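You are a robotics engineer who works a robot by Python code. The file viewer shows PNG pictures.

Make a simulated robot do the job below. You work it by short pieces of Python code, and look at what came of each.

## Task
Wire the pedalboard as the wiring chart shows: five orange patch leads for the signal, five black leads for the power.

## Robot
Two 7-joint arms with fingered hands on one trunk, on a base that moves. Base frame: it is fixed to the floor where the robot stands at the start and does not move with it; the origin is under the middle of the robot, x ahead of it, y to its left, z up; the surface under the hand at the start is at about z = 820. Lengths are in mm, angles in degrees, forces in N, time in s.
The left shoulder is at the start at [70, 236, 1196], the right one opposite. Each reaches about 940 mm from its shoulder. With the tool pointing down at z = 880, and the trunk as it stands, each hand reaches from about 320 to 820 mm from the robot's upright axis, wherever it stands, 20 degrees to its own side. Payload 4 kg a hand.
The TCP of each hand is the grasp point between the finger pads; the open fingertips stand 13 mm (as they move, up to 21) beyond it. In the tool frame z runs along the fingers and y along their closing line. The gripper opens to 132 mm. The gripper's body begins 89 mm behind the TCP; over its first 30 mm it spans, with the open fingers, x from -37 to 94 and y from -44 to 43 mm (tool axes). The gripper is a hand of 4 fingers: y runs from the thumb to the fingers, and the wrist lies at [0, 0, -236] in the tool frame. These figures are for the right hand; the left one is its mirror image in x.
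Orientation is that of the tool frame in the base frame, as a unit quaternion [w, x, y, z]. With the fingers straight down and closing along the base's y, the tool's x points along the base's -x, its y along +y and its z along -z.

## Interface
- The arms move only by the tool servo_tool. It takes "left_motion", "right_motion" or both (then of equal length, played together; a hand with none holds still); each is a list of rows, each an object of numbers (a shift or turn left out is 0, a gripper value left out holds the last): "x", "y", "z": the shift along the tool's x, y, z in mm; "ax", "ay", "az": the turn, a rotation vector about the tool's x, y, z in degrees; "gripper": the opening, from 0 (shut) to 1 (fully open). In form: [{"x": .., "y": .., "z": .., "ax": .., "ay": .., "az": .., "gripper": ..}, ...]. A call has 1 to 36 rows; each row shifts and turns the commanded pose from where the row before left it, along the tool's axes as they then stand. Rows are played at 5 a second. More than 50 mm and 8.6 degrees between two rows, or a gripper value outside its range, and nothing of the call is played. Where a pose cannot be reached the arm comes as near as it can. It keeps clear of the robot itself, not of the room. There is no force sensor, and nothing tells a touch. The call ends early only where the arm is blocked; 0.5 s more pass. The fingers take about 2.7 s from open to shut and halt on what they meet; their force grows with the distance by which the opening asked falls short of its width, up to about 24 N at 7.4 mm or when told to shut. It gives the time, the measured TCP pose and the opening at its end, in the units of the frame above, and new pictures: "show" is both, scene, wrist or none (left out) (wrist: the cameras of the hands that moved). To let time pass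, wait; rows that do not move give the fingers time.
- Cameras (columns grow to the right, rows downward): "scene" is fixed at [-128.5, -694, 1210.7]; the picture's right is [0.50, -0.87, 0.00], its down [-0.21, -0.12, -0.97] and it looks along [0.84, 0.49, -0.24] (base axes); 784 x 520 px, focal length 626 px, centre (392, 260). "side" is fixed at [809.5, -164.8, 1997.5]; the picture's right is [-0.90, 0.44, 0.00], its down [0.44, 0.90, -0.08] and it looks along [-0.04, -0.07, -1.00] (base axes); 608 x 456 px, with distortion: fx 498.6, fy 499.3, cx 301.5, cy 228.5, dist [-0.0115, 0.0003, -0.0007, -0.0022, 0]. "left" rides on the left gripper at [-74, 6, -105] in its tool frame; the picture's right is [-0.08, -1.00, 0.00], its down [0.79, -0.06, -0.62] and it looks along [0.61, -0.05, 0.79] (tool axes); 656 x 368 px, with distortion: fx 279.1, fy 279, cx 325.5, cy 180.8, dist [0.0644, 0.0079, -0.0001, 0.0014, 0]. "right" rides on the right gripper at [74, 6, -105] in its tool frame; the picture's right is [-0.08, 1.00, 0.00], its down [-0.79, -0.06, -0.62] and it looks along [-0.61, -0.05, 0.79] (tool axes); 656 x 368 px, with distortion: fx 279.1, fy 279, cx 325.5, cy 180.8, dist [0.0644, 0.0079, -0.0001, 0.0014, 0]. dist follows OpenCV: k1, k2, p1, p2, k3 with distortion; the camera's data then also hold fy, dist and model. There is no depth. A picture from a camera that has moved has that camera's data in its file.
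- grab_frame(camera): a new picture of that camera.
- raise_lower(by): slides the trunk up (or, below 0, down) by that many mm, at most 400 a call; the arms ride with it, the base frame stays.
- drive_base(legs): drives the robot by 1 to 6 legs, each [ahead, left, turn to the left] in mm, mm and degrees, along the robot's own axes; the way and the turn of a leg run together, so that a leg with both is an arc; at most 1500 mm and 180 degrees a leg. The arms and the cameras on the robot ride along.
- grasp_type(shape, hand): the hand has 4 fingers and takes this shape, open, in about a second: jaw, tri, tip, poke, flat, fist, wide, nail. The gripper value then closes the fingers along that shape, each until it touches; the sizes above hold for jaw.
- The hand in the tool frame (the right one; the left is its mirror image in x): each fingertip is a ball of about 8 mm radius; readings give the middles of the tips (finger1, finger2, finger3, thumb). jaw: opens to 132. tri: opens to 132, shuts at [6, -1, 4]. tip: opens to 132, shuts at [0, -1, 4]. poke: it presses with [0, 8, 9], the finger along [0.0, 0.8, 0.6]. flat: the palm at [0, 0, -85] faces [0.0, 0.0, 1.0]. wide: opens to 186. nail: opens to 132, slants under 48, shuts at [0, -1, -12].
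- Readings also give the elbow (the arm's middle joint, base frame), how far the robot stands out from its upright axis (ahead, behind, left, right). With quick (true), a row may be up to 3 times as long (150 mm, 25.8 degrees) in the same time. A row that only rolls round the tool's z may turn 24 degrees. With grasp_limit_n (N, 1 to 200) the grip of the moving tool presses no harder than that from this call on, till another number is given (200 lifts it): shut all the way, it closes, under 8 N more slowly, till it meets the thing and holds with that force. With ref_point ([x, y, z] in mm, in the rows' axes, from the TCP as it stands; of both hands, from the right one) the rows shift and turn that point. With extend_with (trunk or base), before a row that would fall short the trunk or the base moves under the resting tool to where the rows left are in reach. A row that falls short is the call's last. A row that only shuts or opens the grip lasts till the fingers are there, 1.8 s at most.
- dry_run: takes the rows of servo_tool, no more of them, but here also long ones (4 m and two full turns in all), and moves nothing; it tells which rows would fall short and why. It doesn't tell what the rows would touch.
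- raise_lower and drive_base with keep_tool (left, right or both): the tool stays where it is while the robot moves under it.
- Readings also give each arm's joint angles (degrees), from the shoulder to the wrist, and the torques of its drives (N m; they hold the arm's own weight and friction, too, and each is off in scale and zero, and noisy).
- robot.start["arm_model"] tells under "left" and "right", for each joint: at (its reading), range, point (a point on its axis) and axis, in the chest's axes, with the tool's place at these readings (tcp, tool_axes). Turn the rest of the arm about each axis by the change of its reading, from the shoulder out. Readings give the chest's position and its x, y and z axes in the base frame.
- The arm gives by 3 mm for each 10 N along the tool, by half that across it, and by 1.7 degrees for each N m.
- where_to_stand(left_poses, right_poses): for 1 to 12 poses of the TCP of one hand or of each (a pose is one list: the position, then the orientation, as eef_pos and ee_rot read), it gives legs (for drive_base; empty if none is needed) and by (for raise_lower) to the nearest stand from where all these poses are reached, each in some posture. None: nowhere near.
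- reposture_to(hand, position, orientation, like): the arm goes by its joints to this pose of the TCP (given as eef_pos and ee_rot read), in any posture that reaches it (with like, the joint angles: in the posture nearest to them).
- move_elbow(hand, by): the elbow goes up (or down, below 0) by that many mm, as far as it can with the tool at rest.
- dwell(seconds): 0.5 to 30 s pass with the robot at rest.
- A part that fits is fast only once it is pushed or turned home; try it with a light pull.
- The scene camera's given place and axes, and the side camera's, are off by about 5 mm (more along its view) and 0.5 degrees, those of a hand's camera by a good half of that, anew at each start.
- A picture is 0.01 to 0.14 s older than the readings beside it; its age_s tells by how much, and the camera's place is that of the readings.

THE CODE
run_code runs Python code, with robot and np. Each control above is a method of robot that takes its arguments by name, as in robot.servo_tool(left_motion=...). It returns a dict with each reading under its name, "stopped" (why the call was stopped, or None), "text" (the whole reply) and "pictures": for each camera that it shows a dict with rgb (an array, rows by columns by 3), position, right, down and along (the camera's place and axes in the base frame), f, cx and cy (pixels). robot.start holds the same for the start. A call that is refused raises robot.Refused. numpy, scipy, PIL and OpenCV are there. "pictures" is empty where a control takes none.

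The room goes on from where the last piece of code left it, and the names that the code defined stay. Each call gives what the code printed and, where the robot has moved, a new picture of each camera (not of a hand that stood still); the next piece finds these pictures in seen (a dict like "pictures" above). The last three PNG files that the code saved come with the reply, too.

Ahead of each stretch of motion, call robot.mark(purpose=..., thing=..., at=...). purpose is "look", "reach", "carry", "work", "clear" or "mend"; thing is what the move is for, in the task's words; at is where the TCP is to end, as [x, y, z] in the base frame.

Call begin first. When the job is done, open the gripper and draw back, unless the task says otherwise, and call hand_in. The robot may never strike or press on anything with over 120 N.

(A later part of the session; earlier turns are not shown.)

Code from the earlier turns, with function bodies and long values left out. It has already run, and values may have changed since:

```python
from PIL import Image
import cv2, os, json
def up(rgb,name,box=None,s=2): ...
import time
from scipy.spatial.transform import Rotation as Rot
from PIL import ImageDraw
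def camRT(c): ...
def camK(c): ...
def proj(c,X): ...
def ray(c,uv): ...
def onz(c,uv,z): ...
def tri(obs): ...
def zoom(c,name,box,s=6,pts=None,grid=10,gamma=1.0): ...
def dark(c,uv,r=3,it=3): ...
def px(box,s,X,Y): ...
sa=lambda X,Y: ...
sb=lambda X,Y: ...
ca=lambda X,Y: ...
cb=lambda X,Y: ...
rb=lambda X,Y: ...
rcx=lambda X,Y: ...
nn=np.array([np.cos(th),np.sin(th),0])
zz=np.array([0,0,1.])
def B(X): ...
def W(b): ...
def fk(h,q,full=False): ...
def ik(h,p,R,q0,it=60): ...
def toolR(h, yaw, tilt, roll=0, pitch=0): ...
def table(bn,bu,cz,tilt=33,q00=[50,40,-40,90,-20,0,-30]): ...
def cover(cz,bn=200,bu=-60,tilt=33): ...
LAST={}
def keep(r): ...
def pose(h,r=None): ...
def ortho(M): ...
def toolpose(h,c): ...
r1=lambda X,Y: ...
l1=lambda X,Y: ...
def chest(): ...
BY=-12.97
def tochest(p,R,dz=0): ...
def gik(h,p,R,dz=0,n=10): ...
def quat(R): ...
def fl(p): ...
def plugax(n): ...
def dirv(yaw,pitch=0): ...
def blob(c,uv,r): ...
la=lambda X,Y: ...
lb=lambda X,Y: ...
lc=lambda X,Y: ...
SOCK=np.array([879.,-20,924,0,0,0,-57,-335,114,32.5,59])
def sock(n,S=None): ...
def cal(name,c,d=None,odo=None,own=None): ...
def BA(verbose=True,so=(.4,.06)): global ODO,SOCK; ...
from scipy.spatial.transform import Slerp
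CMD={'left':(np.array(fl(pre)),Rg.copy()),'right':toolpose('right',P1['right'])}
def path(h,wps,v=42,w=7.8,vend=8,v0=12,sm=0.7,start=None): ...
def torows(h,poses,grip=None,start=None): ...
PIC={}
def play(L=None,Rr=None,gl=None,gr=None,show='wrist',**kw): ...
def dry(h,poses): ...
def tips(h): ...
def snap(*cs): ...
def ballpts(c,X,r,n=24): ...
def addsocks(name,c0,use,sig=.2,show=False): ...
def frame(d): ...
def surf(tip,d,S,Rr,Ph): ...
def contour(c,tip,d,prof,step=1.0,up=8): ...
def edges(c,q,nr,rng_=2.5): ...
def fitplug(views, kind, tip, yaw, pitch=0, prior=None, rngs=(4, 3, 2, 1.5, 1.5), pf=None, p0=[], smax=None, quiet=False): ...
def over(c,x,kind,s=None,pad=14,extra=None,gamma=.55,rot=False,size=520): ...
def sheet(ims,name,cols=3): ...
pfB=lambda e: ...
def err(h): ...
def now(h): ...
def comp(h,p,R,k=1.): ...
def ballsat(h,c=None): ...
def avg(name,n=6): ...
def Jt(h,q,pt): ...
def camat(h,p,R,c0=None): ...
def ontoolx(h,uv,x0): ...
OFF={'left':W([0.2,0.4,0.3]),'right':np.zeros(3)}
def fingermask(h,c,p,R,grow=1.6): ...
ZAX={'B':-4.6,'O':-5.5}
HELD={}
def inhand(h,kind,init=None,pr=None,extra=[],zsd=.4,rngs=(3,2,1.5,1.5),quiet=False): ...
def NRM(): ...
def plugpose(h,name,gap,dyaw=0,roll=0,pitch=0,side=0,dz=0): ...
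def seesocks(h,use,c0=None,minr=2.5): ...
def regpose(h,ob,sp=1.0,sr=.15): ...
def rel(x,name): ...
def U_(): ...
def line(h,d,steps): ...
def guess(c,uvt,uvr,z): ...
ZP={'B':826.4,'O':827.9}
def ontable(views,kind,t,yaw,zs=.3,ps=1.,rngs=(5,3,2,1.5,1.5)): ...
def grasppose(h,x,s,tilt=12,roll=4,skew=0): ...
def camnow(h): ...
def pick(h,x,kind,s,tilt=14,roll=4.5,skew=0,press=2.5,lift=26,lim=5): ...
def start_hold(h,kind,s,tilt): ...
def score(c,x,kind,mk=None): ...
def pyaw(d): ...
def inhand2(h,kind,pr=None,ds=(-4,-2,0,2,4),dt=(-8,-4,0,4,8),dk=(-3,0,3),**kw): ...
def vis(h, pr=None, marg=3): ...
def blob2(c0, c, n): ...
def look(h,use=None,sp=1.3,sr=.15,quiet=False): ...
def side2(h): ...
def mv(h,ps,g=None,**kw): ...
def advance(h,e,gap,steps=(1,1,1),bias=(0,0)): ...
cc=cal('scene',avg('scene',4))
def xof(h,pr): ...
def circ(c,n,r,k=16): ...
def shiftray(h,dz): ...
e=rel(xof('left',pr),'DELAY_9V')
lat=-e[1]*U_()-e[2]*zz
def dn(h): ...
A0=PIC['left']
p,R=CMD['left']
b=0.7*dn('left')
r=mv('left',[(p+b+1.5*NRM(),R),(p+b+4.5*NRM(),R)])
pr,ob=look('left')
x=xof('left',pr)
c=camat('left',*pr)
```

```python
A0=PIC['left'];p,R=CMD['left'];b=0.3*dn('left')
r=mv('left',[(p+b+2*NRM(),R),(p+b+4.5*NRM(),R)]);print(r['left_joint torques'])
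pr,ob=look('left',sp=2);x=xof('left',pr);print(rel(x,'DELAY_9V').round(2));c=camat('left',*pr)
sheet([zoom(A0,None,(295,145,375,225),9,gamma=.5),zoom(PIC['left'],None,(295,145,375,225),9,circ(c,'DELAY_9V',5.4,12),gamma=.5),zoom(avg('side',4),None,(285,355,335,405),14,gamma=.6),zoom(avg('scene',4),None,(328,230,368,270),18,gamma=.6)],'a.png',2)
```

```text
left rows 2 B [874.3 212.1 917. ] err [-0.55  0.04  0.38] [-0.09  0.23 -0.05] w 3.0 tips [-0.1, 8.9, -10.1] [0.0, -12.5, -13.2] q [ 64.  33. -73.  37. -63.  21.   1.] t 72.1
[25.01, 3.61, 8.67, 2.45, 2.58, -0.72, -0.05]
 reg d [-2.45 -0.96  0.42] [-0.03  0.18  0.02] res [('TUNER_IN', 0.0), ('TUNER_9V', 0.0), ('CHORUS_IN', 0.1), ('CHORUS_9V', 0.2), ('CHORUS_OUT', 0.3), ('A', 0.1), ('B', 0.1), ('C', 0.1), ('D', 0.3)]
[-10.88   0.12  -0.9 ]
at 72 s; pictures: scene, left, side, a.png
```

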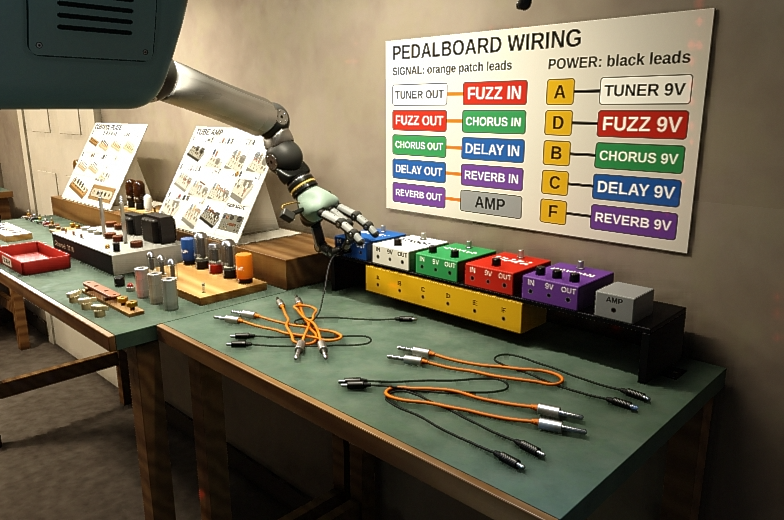

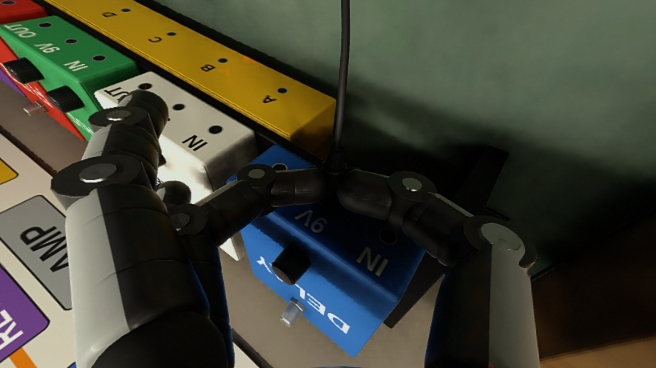

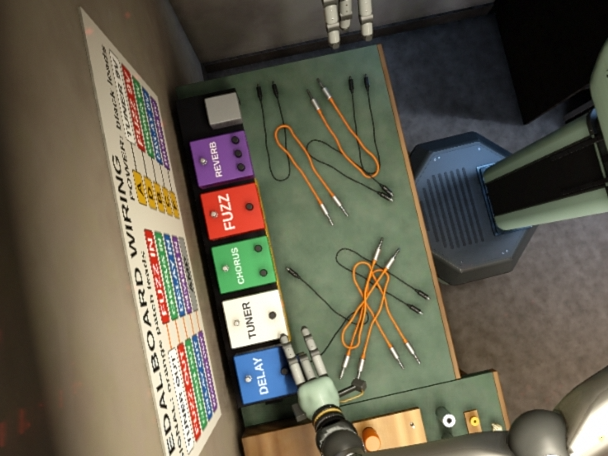

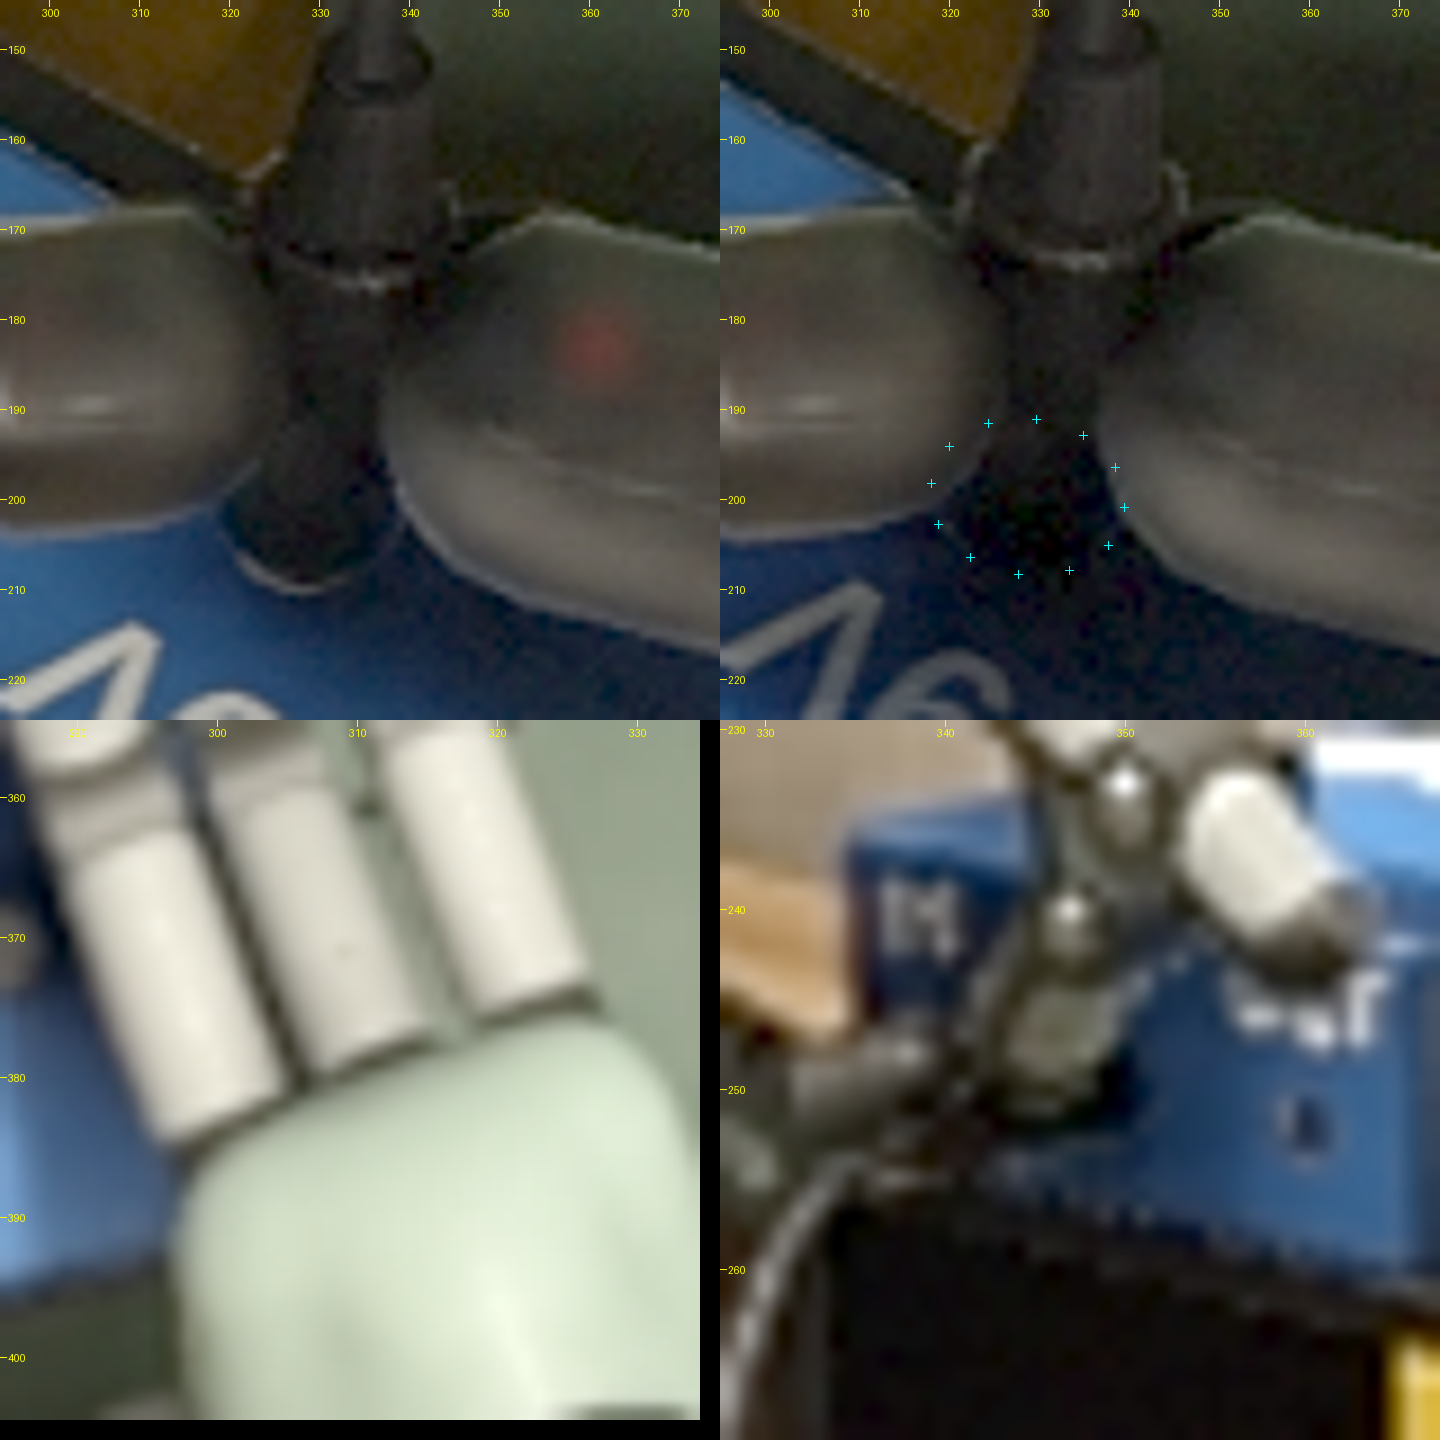

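```python
A0=PIC['left'];p,R=CMD['left']
r=mv('left',[(p+2.5*NRM(),R)]);print(r['left_joint torques'])
pr,ob=look('left',sp=2);x=xof('left',pr);print(rel(x,'DELAY_9V').round(2));c=camat('left',*pr)
def homex(n,kind,out=0): return np.r_[sock(n)+(PIN[kind]-out)*NRM(),BY+SOCK[3],0]
PIN={'B':9,'O':29}
def ringpts(c,x,s,r,k=14):
    ph=np.linspace(0,2*np.pi,k,endpoint=False);return proj(c,surf(x[:3],dirv(x[3],x[4]),np.full(k,s),np.full(k,r),ph))
xh=homex('DELAY_9V','B')
sheet([zoom(A0,None,(295,140,375,220),9,gamma=.45),zoom(PIC['left'],None,(295,140,375,220),9,np.vstack([ringpts(c,xh,9.5,5.4),ringpts(c,xh,32,5.3),ringpts(c,xh,41.5,2.6,8)]),gamma=.45)],'a.png',2)
```

```text
left rows 1 B [875.8 213.4 915.8] err [-1.54  1.36 -0.77] [-0.1   0.33  0.02] w 3.0 tips [-0.1, 8.9, -10.1] [0.0, -12.5, -13.2] q [ 65.  32. -74.  34. -63.  22.   1.] t 72.8
[26.19, 2.9, 8.82, 1.42, 3.89, -0.95, 0.01]
 reg d [-3.18 -1.17  0.09] [-0.05  0.26  0.01] res [('TUNER_IN', 0.1), ('TUNER_9V', 0.1), ('TUNER_OUT', 0.1), ('CHORUS_IN', 0.1), ('CHORUS_9V', 0.1), ('CHORUS_OUT', 0.0), ('A', 0.1), ('B', 0.3), ('C', 0.2)]
[-12.67  -0.09  -1.26]
at 73 s; pictures: scene, side, a.png
```

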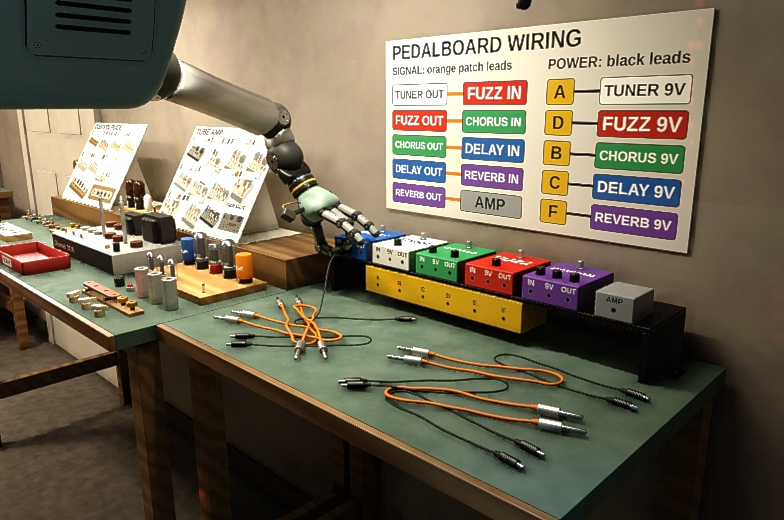

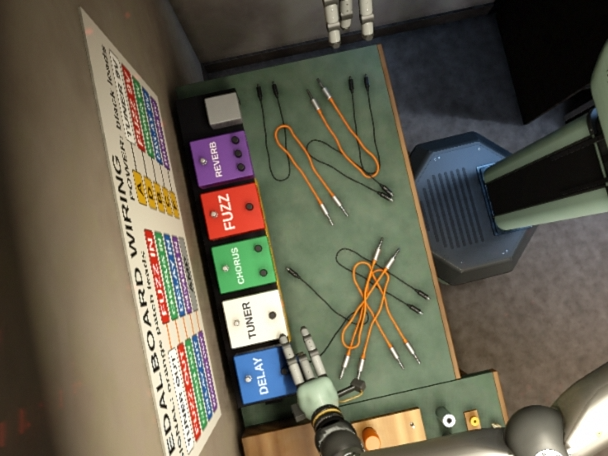

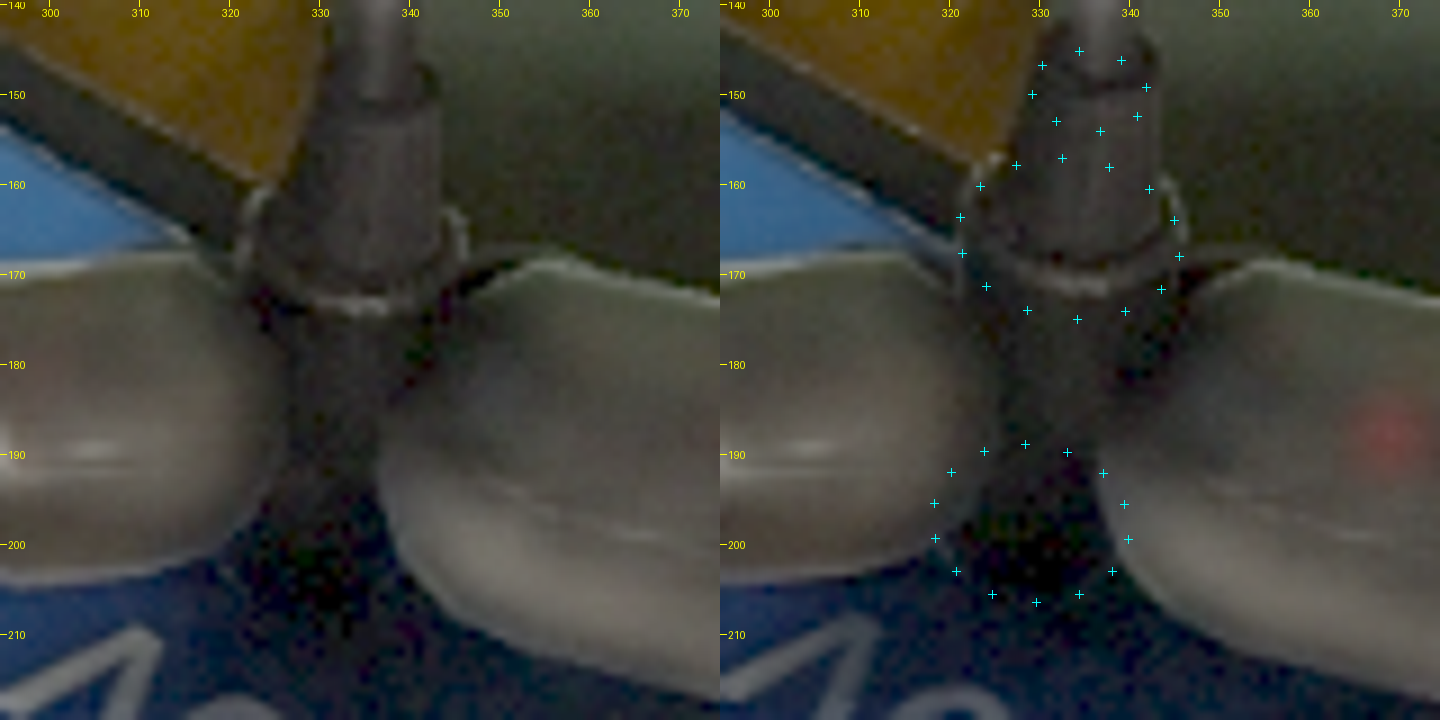

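```python
p,R=CMD['left'];p1=p-3*NRM()-1.0*dn('left')
p2=p1-30*dn('left')-22*NRM()
robot.mark(purpose='clear',thing='black power lead in DELAY 9V',at=fl(p2))
r=mv('left',[(p1,R)]*4+path('left',[(p1-14*dn('left')-2*NRM(),R),(p2,R)],v=14,v0=5,start=(p1,R)),g=[None]+[18]*30,grasp_limit_n=200)
pr,ob=look('left',sp=2);c=camat('left',*pr);cc=cal('scene',avg('scene',4));cs=cal('side',avg('side',4))
x=fitplug([(c,1,fingermask('left',c,*pr)),(cc,.5,None)],'B',xh[:3],xh[3],0,prior=lambda t,d,x:[rel(x,'DELAY_9V')[1]/.4,rel(x,'DELAY_9V')[2]/.4]);print(rel(x,'DELAY_9V').round(2))
sheet([over(c,xh,'B',size=520),over(cc,xh,'B',size=520,pad=8),over(cs,xh,'B',size=520,pad=8),over(c,x,'B',size=520),over(cc,x,'B',size=520,pad=8),over(cs,x,'B',size=520,pad=8)],'a.png')
```

```text
left rows 8 B [853.4 230.5 941.7] err [ 0.77  0.35 -0.33] [0.02 0.19 0.24] w 17.9 tips [0.2, 16.8, -9.3] [1.0, -18.7, -13.4] q [ 61.  42. -68.  51. -65.  17.   5.] t 75.8
 reg d [ 0.22 -0.98 -0.79] [0.05 0.16 0.22] res [('DELAY_OUT', 0.1), ('TUNER_IN', 0.0), ('TUNER_9V', 0.0), ('TUNER_OUT', 0.0), ('CHORUS_IN', 0.2), ('CHORUS_9V', 0.1), ('CHORUS_OUT', 0.1), ('FUZZ_IN', 0.4), ('A', 0.1), ('B', 0.1), ('C', 0.2), ('D', 0.1)]
fit tip [898.7 216.  921.8] yaw 1.3 pitch 6.4 [] sd [0.8 0.4 0.4 1.4 2.1] [(67, 0.21), (30, 0.39)]
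[-10.95  -0.     0.02]
at 76 s; pictures: scene, left, side, a.png
```

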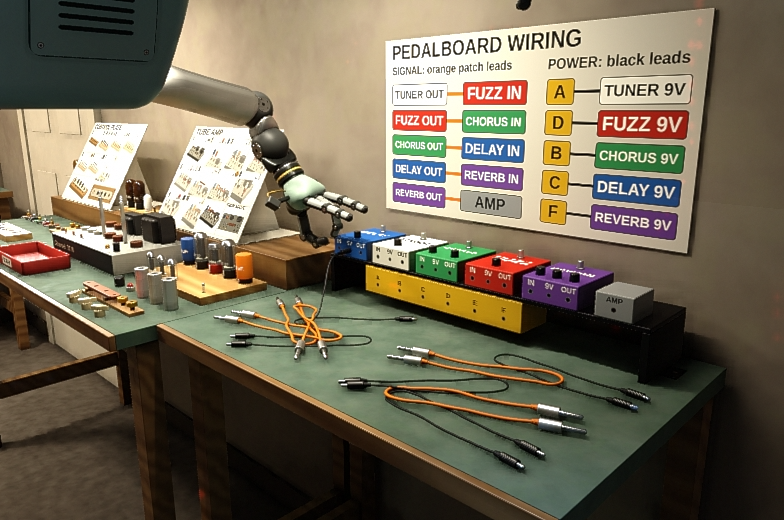

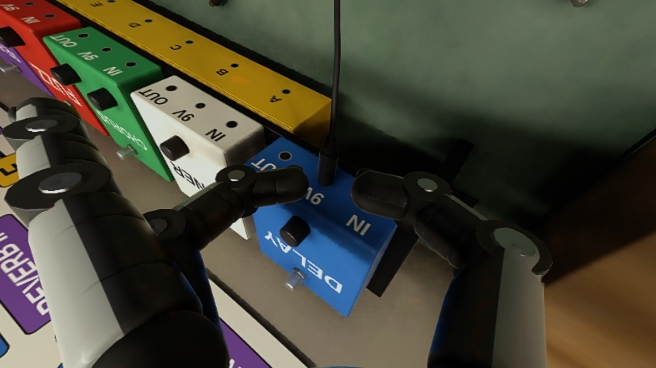

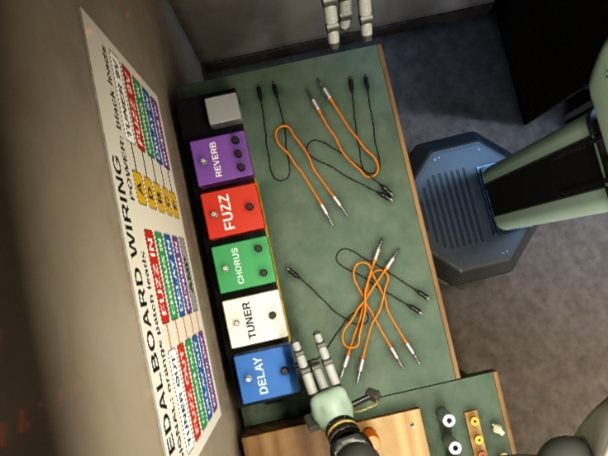

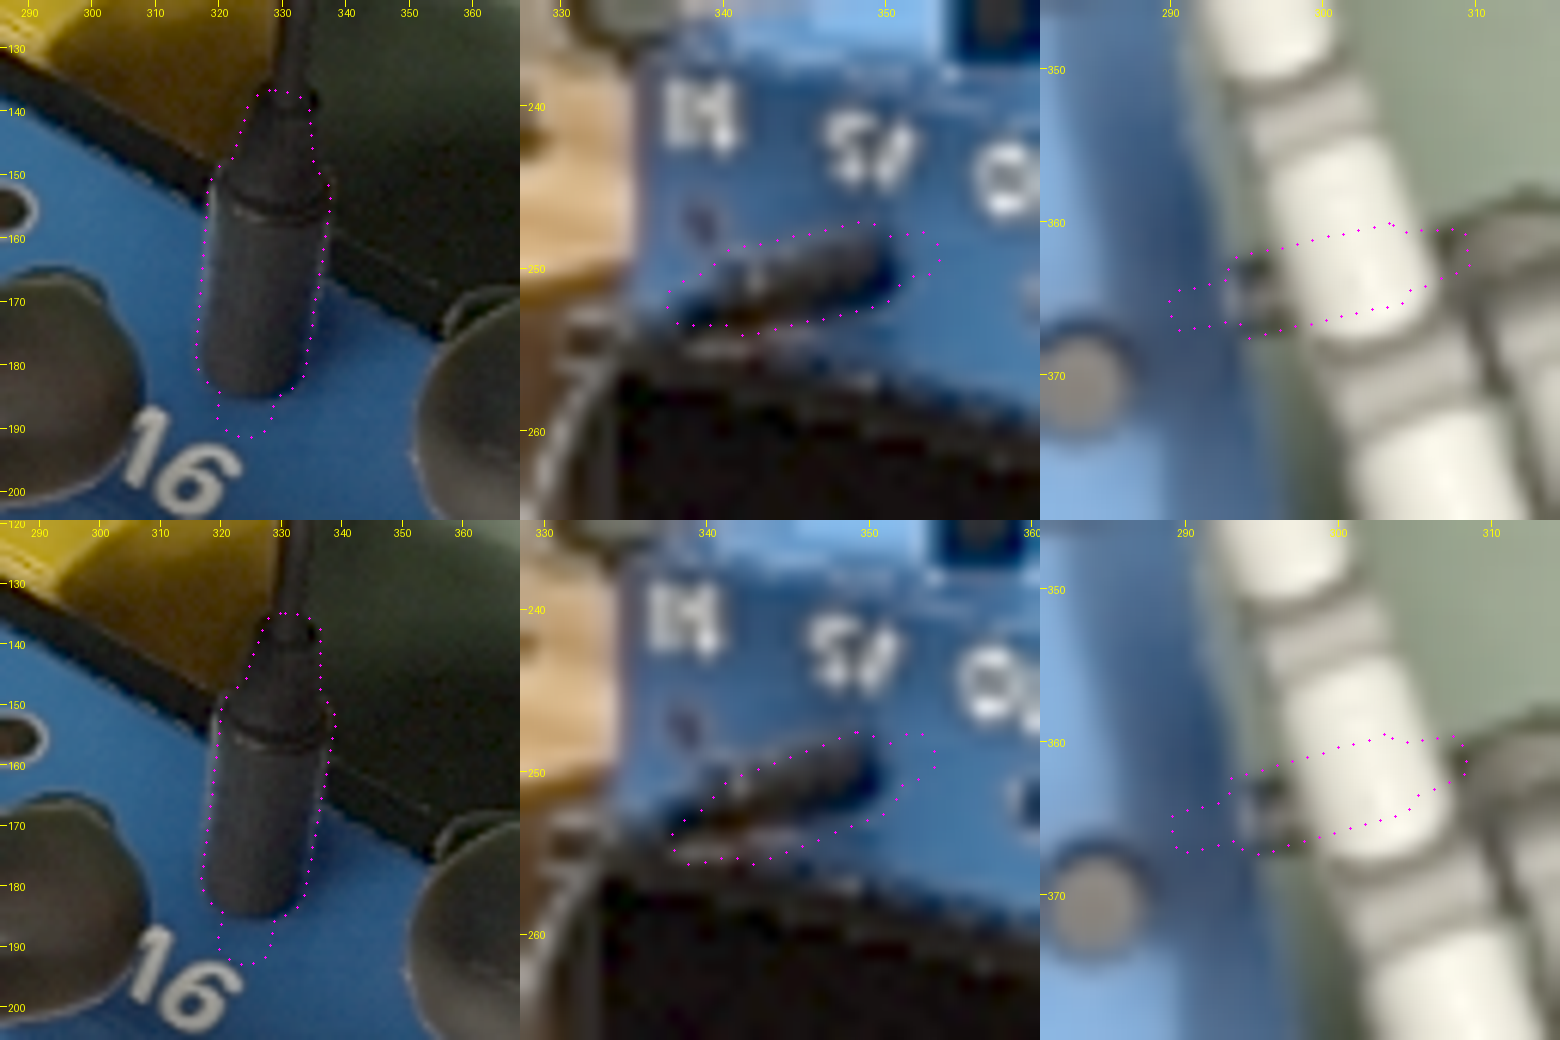

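```python
def topview(name,z=826,box=(520,900,-470,340),s=1.9,cam='side',pts=None,n=3):
    # rectified view of the table in board coordinates: n up, u to the left
    c=cal(cam,avg(cam,n));Wd=int((box[3]-box[2])*s);H=int((box[1]-box[0])*s)
    uu_,nn_=np.meshgrid(box[3]-np.arange(Wd)/s,box[1]-np.arange(H)/s)
    q=proj(c,W(np.c_[nn_.ravel(),uu_.ravel(),np.full(nn_.size,z)])).astype(np.float32)
    im=Image.fromarray(cv2.remap(c['rgb'],q[:,0].reshape(H,Wd),q[:,1].reshape(H,Wd),cv2.INTER_CUBIC));d=ImageDraw.Draw(im);g=50 if s<3 else 20
    for u in range(-(-box[2]//g)*g,box[3],g):
        d.text(((box[3]-u)*s-8,2),str(u),fill=(255,255,0))
        for n_ in range(-(-box[0]//g)*g,box[1],g):
            X,Y=(box[3]-u)*s,(box[1]-n_)*s;d.ellipse([X-1,Y-1,X+1,Y+1],fill=(255,255,0))
    for n_ in range(-(-box[0]//g)*g,box[1],g): d.text((2,(box[1]-n_)*s-5),str(n_),fill=(255,255,0))
    for p in (pts or []):
        X,Y=(box[3]-p[1])*s,(box[1]-p[0])*s;d.ellipse([X-8*s,Y-8*s,X+8*s,Y+8*s],outline=(0,255,255))
    if name: im.save(name)
    return im
topview('a.png');zoom(avg('scene',3),'b.png',(200,225,440,375),6.5)
```

```text
at 76 s; pictures: a.png, b.png
```

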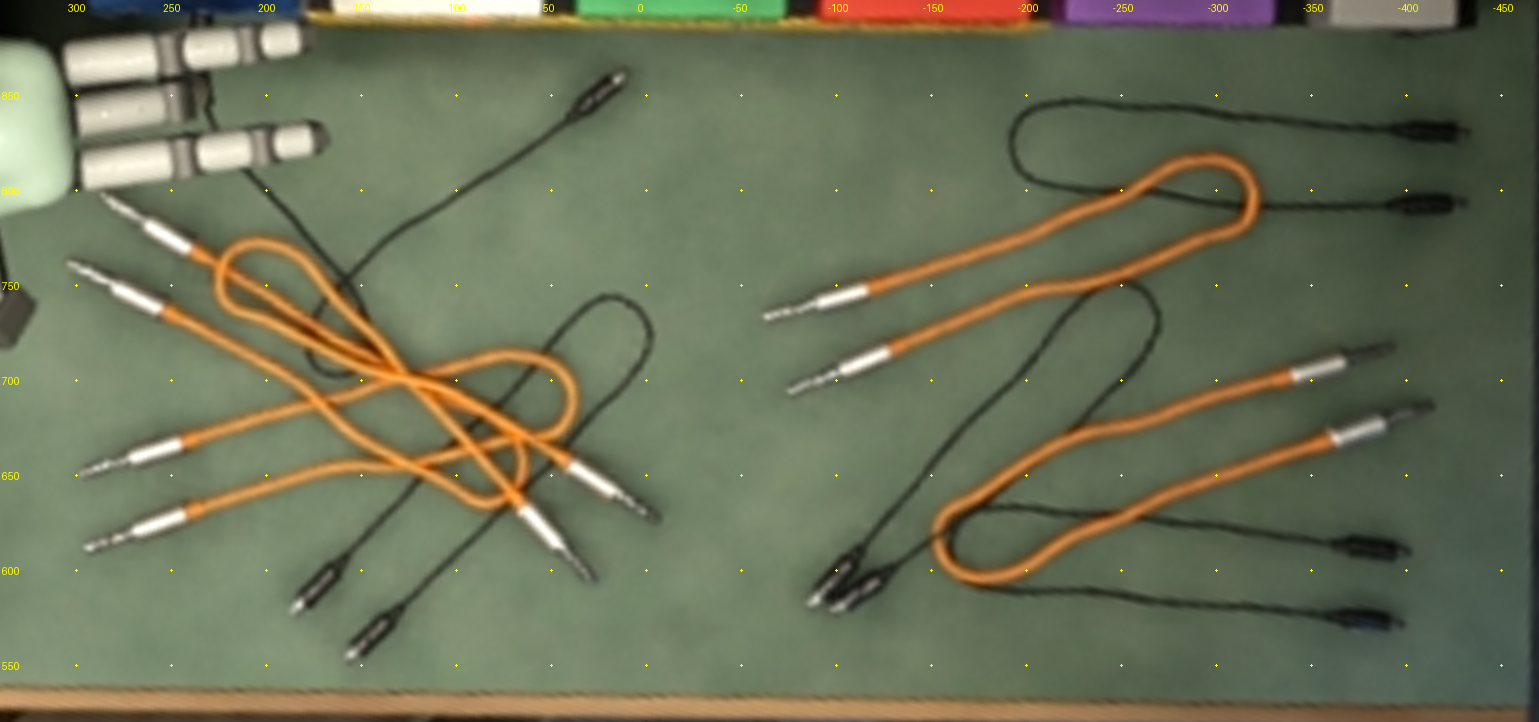

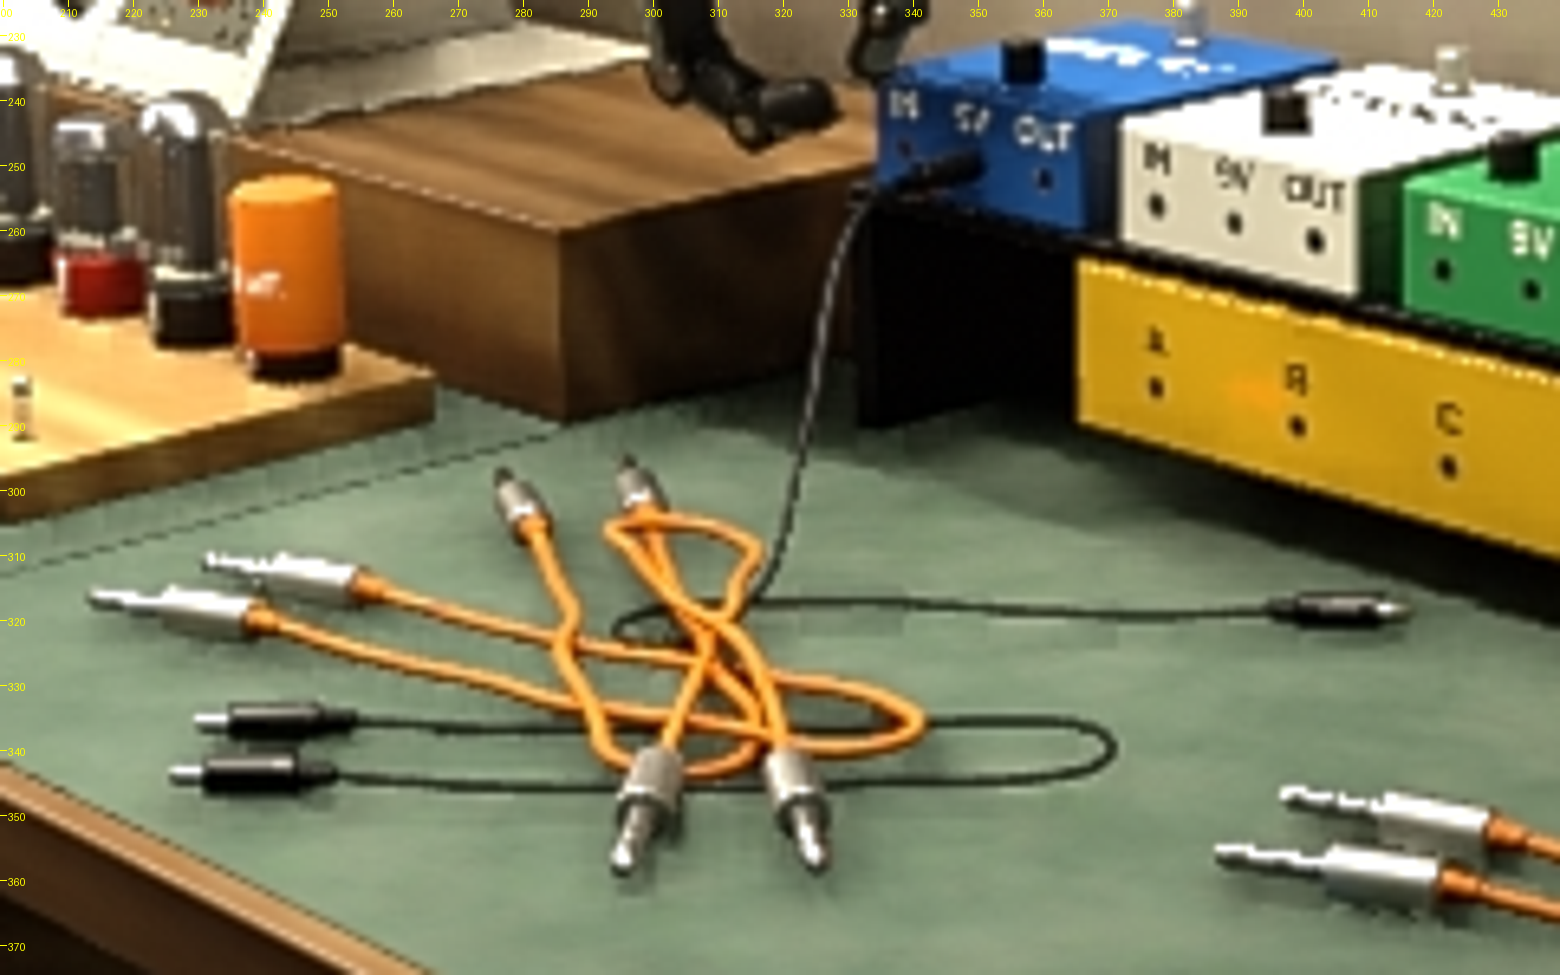

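```python
def xb_(n,u,yaw,kind): return np.r_[W([n,u,ZP[kind]]),yaw+BY,0]
NP=np.array([0,-1.1,-7.6])
xb=xb_(862,12,-51,'B')
tp,Rg=grasppose('left',xb,29,15,4.5,skew=25)
robot.mark(purpose='reach',thing='black power lead, plug for supply socket C',at=fl(tp))
p,R=CMD['left']
ps=path('left',[(W([820,150,945]),Slerp([0,1],Rot.from_matrix([R,Rg]))(.45).as_matrix()),(tp+W([-18,10,70]),Rg),(tp+[0,0,14],Rg)],v=38,vend=4,v0=10)
r=mv('left',ps,g=24);print(r['left_joint torques'])
pr,ob=look('left');c=camat('left',*pr)
x=ontable([(c,1,fingermask('left',c,*pr))],'B',xb[:3],xb[3])
sheet([over(c,x,'B',pad=30,size=700)],'a.png')
```

```text
left rows 10 B [842.1  33.1 832. ] err [-2.52  1.33 -0.82] [0.01 0.14 0.38] w 22.5 tips [0.2, 19.9, -10.0] [0.3, -22.4, -12.0] q [ 61.  17. -84.  54. -54. -17.   1.] t 78.8
[23.35, -1.02, 8.83, 4.17, 0.47, -0.33, -0.12]
 reg d [-2.15  1.42 -1.01] [-0.03 -0.01  0.03] res [('B', 0.1), ('C', 0.2), ('D', 0.1)]
fit tip [860.7  13.  826.4] yaw -50.2 pitch -0.0 [] sd [0.5 0.5 0.4 0.7 1. ] [(59, 0.25)]
at 79 s; pictures: scene, left, side, a.png
```

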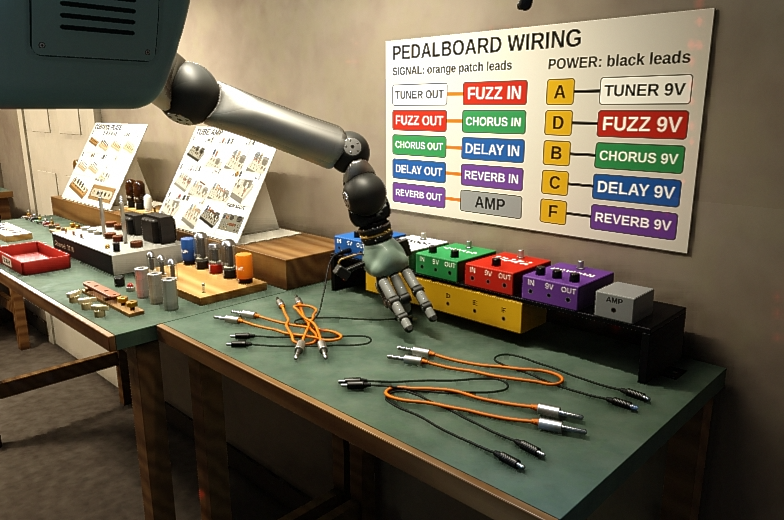

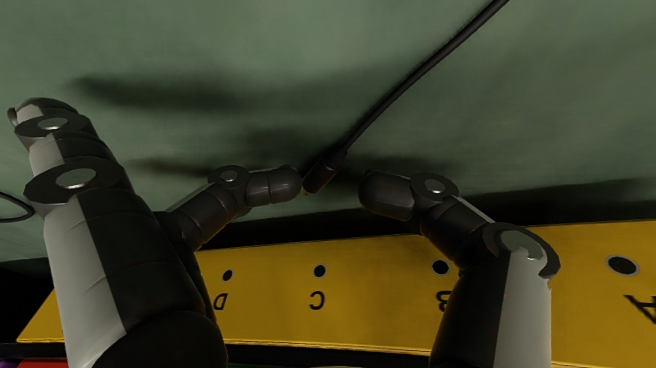

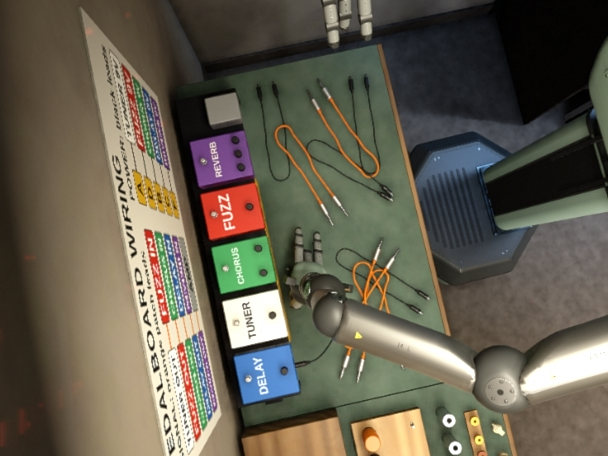

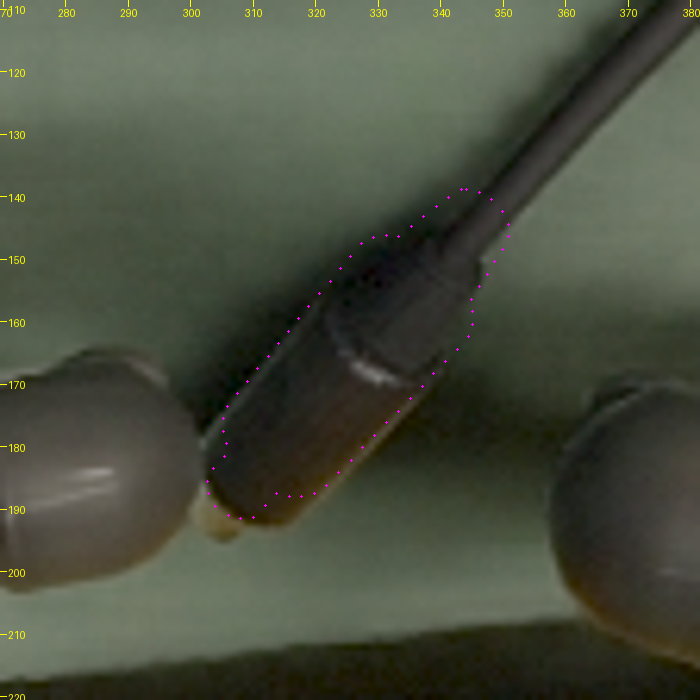

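```python
def ontable2(h,kind,x0,pr=None,ra=8,rl=3,ry=5,extra=[],zs=.3,ps=1.,usemask=True):
    pr=pr or (CMD[h][0]+OFF[h],CMD[h][1]);c=camat(h,*pr);mk=fingermask(h,c,*pr) if usemask else None
    L={'B':20,'O':35}[kind];d=dirv(x0[3]);l=np.cross(zz,d);m=x0[:3]-L*dirv(x0[3],x0[4]);cand=[]
    for a in np.arange(-ra,ra+.1,2):
        for b in np.arange(-rl,rl+.1,1):
            for y in np.linspace(-ry,ry,3):
                x=np.r_[m+a*d+b*l+L*dirv(x0[3]+y,x0[4]),x0[3]+y,x0[4]];cand.append((score(c,x,kind,mk),x))
    cand.sort(key=lambda a:-a[0]);best=None;z0=m[2]
    pf=lambda t,d,x:[(x[4]-x0[4])/ps,((t-L*d)[2]-z0)/zs]
    for _,x in cand[:5]:
        x=fitplug([(c,1,mk)]+extra,kind,x[:3],x[3],x[4],prior=pf,rngs=(2,1.5),quiet=True);s=score(c,x,kind,mk)
        if best is None or s>best[0]: best=(s,x)
    x=best[1];return fitplug([(c,1,mk)]+extra,kind,x[:3],x[3],x[4],prior=pf,rngs=(1.5,)),c
t=time.time();x,c=ontable2('left','B',x,pr);print(time.time()-t)
sheet([over(c,x,'B',pad=30,size=600)],'a.png')
```

```text
fit tip [863.9   8.5 826.4] yaw -52.5 pitch -0.1 [] sd [0.5 0.6 0.5 1.2 1. ] [(52, 0.29)]
1.4576091766357422
at 79 s; pictures: a.png
```

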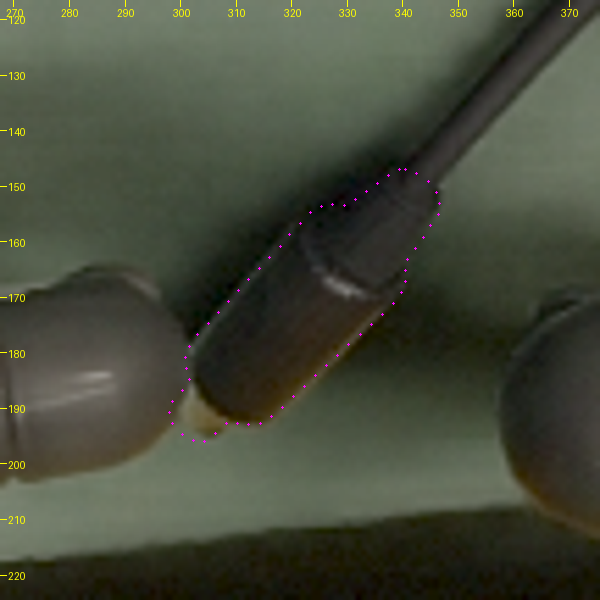

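```python
def setoff(h,pr): OFF[h]=pr[0]-CMD[h][0]
setoff('left',pr)
tp,Rg,A1,A2=pick('left',x,'B',26.5,15,4.5,skew=26,press=2.2,lim=6)
robot.mark(purpose='carry',thing='black power lead to supply socket C',at=fl(sock('C')-40*nn))
r=mv('left',path('left',[(tp+[0,0,10]-3*nn,Rg),(tp+[0,0,30]-14*nn,Rg)],v=10,vend=8,v0=4));A3=PIC['left']
sheet([zoom(a,None,(280,130,380,230),5,gamma=.5) for a in (A1,A2,A3)],'a.png',3)
```

```text
left rows 5 B [852.1  27.2 819.3] err [1.38 1.83 1.59] [0.16 0.16 0.41] w 22.8 tips [0.2, 19.9, -10.0] [0.5, -20.8, -12.3] q [ 61.  13. -85.  47. -53. -15.  -2.] t 80.1
[21.4, -2.14, 6.87, 3.63, 0.47, 0.06, -0.11]
left rows 1 B [850.6  25.1 819.6] err [-0.11 -0.24  1.93] [-0.26  0.35  0.31] w 6.4 tips [-0.1, 8.0, -10.7] [-0.4, -14.9, -13.2] q [ 61.  13. -85.  47. -53. -14.  -2.] t 81.6
left rows 4 B [839.4  26.4 847.8] err [2.73 1.   0.11] [ 0.1   0.24 -0.12] w 2.9 tips [0.4, 7.8, -10.2] [0.0, -14.0, -12.7] q [ 62.  18. -83.  58. -56. -18.   3.] t 83.1
at 83 s; pictures: scene, left, side, a.png
```

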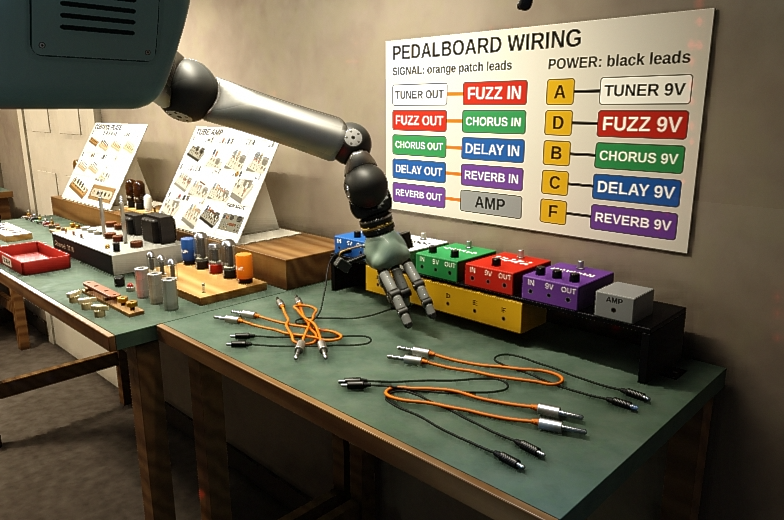

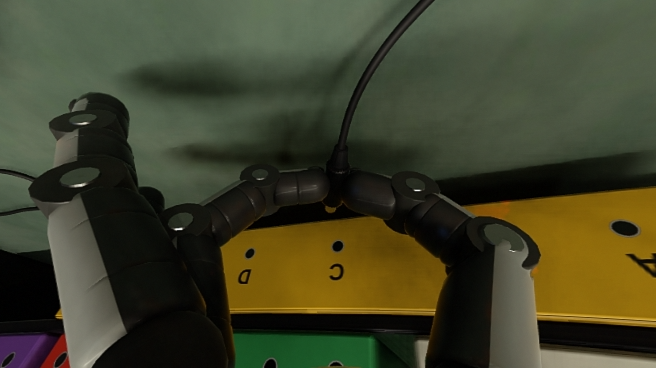

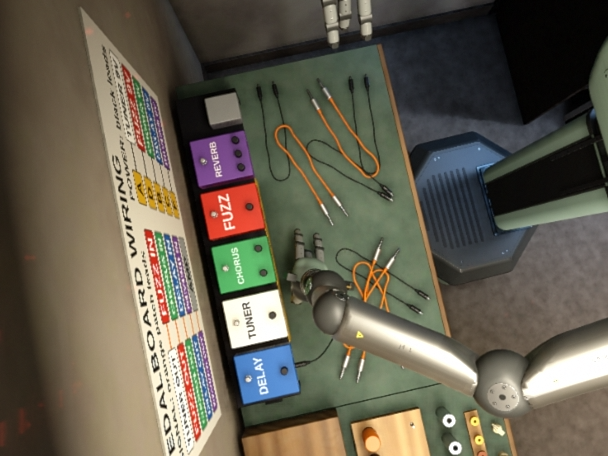

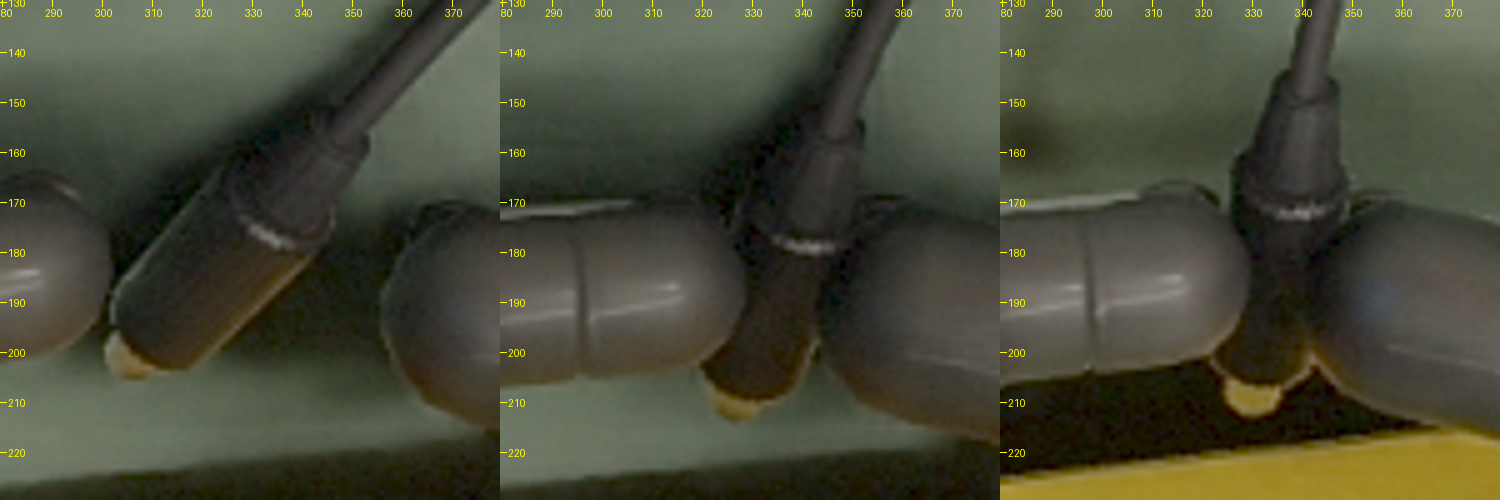

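```python
ZAX['B']=-6.1
start_hold('left','B',25,10)
x,c=inhand2('left','B',dk=(-4,-2,0,2,4));im0=over(c,x,'B',size=520)
OFF['left']=np.zeros(3)
def approach(h,name,gap,dyaw,roll,via=[],run=20,v=35,lim=20,pitch=0,w=7.8):
    tp,Rg=plugpose(h,name,gap,dyaw,roll,pitch)
    ps=path(h,via+[(tp-run*NRM(),Rg),(tp,Rg)],v=v,vend=3.5,v0=8,w=w)
    return mv(h,ps,grasp_limit_n=lim)
def measure(h,name,fit=True,show=True,**kw):
    pr,ob=look(h);setoff(h,pr)
    if fit: x,c=inhand2(h,HELD[h][2],pr,**kw)
    else: x=xof(h,pr);c=camat(h,*pr)
    e=rel(x,name);print(' gap,side,up',e.round(2),'yaw %.1f pitch %.1f'%(x[3]-BY-SOCK[3],x[4]),LAST[h+'_joint torques'])
    cc=cal('scene',avg('scene',3));k=HELD[h][2]
    ims=[over(c,x,k,size=620,extra=proj(c,sock(name))),over(cc,x,k,size=620,pad=8,extra=proj(cc,sock(name)))]
    if show: sheet(ims,'a.png')
    return pr,x,e,ims
r=approach('left','C',9,-7.5,3,run=14,v=14,w=4);print(r['left_fingertips'])
pr,x,e,ims=measure('left','C',ds=(-1,0,1),dt=(-3,0,3),dk=(-1.5,0,1.5))
```

```text
fit tip [858.9  19.2 852.9] yaw -20.9 pitch 0.2 [] sd [1.3 1.  1.1 0.7 2.3] [(36, 0.21)]
 in hand: tip [25.9 -3.2  0.5] s 26.9 axis [-0.5 -6.1] tilt 14.4 skew -5.6
left rows 6 B [850.7  18.  859.2] err [0.1  0.39 1.01] [-0.11 -0.12 -0.09] w 2.2 tips [0.4, 7.8, -10.2] [-0.3, -14.0, -11.8] q [ 62.  15. -80.  56. -58. -25.  15.] t 84.5
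[[-23.2, 79.0, 3.1], [0.4, 7.8, -10.2], [23.3, 78.7, 3.1], [-0.3, -14.0, -11.8]]
 reg d [ 0.26  0.77 -0.14] [ 0.04  0.01 -0.16] res [('CHORUS_IN', 0.2), ('CHORUS_9V', 0.1), ('FUZZ_9V', 0.1), ('A', 0.2), ('C', 0.1), ('F', 0.3)]
fit tip [874.7  17.8 865.1] yaw -4.3 pitch 2.6 [] sd [1.1 0.6 0.9 0.9 2.1] [(25, 0.16)]
 in hand: tip [24.4 -4.9 -1.1] s 25.2 axis [-0.7 -6.1] tilt 11.5 skew -9.6
 gap,side,up [10.19  2.88  0.99] yaw -3.5 pitch 2.6 [23.63, -1.12, 8.7, 4.54, 0.51, -0.37, -0.12]
at 85 s; pictures: scene, left, side, a.png
```

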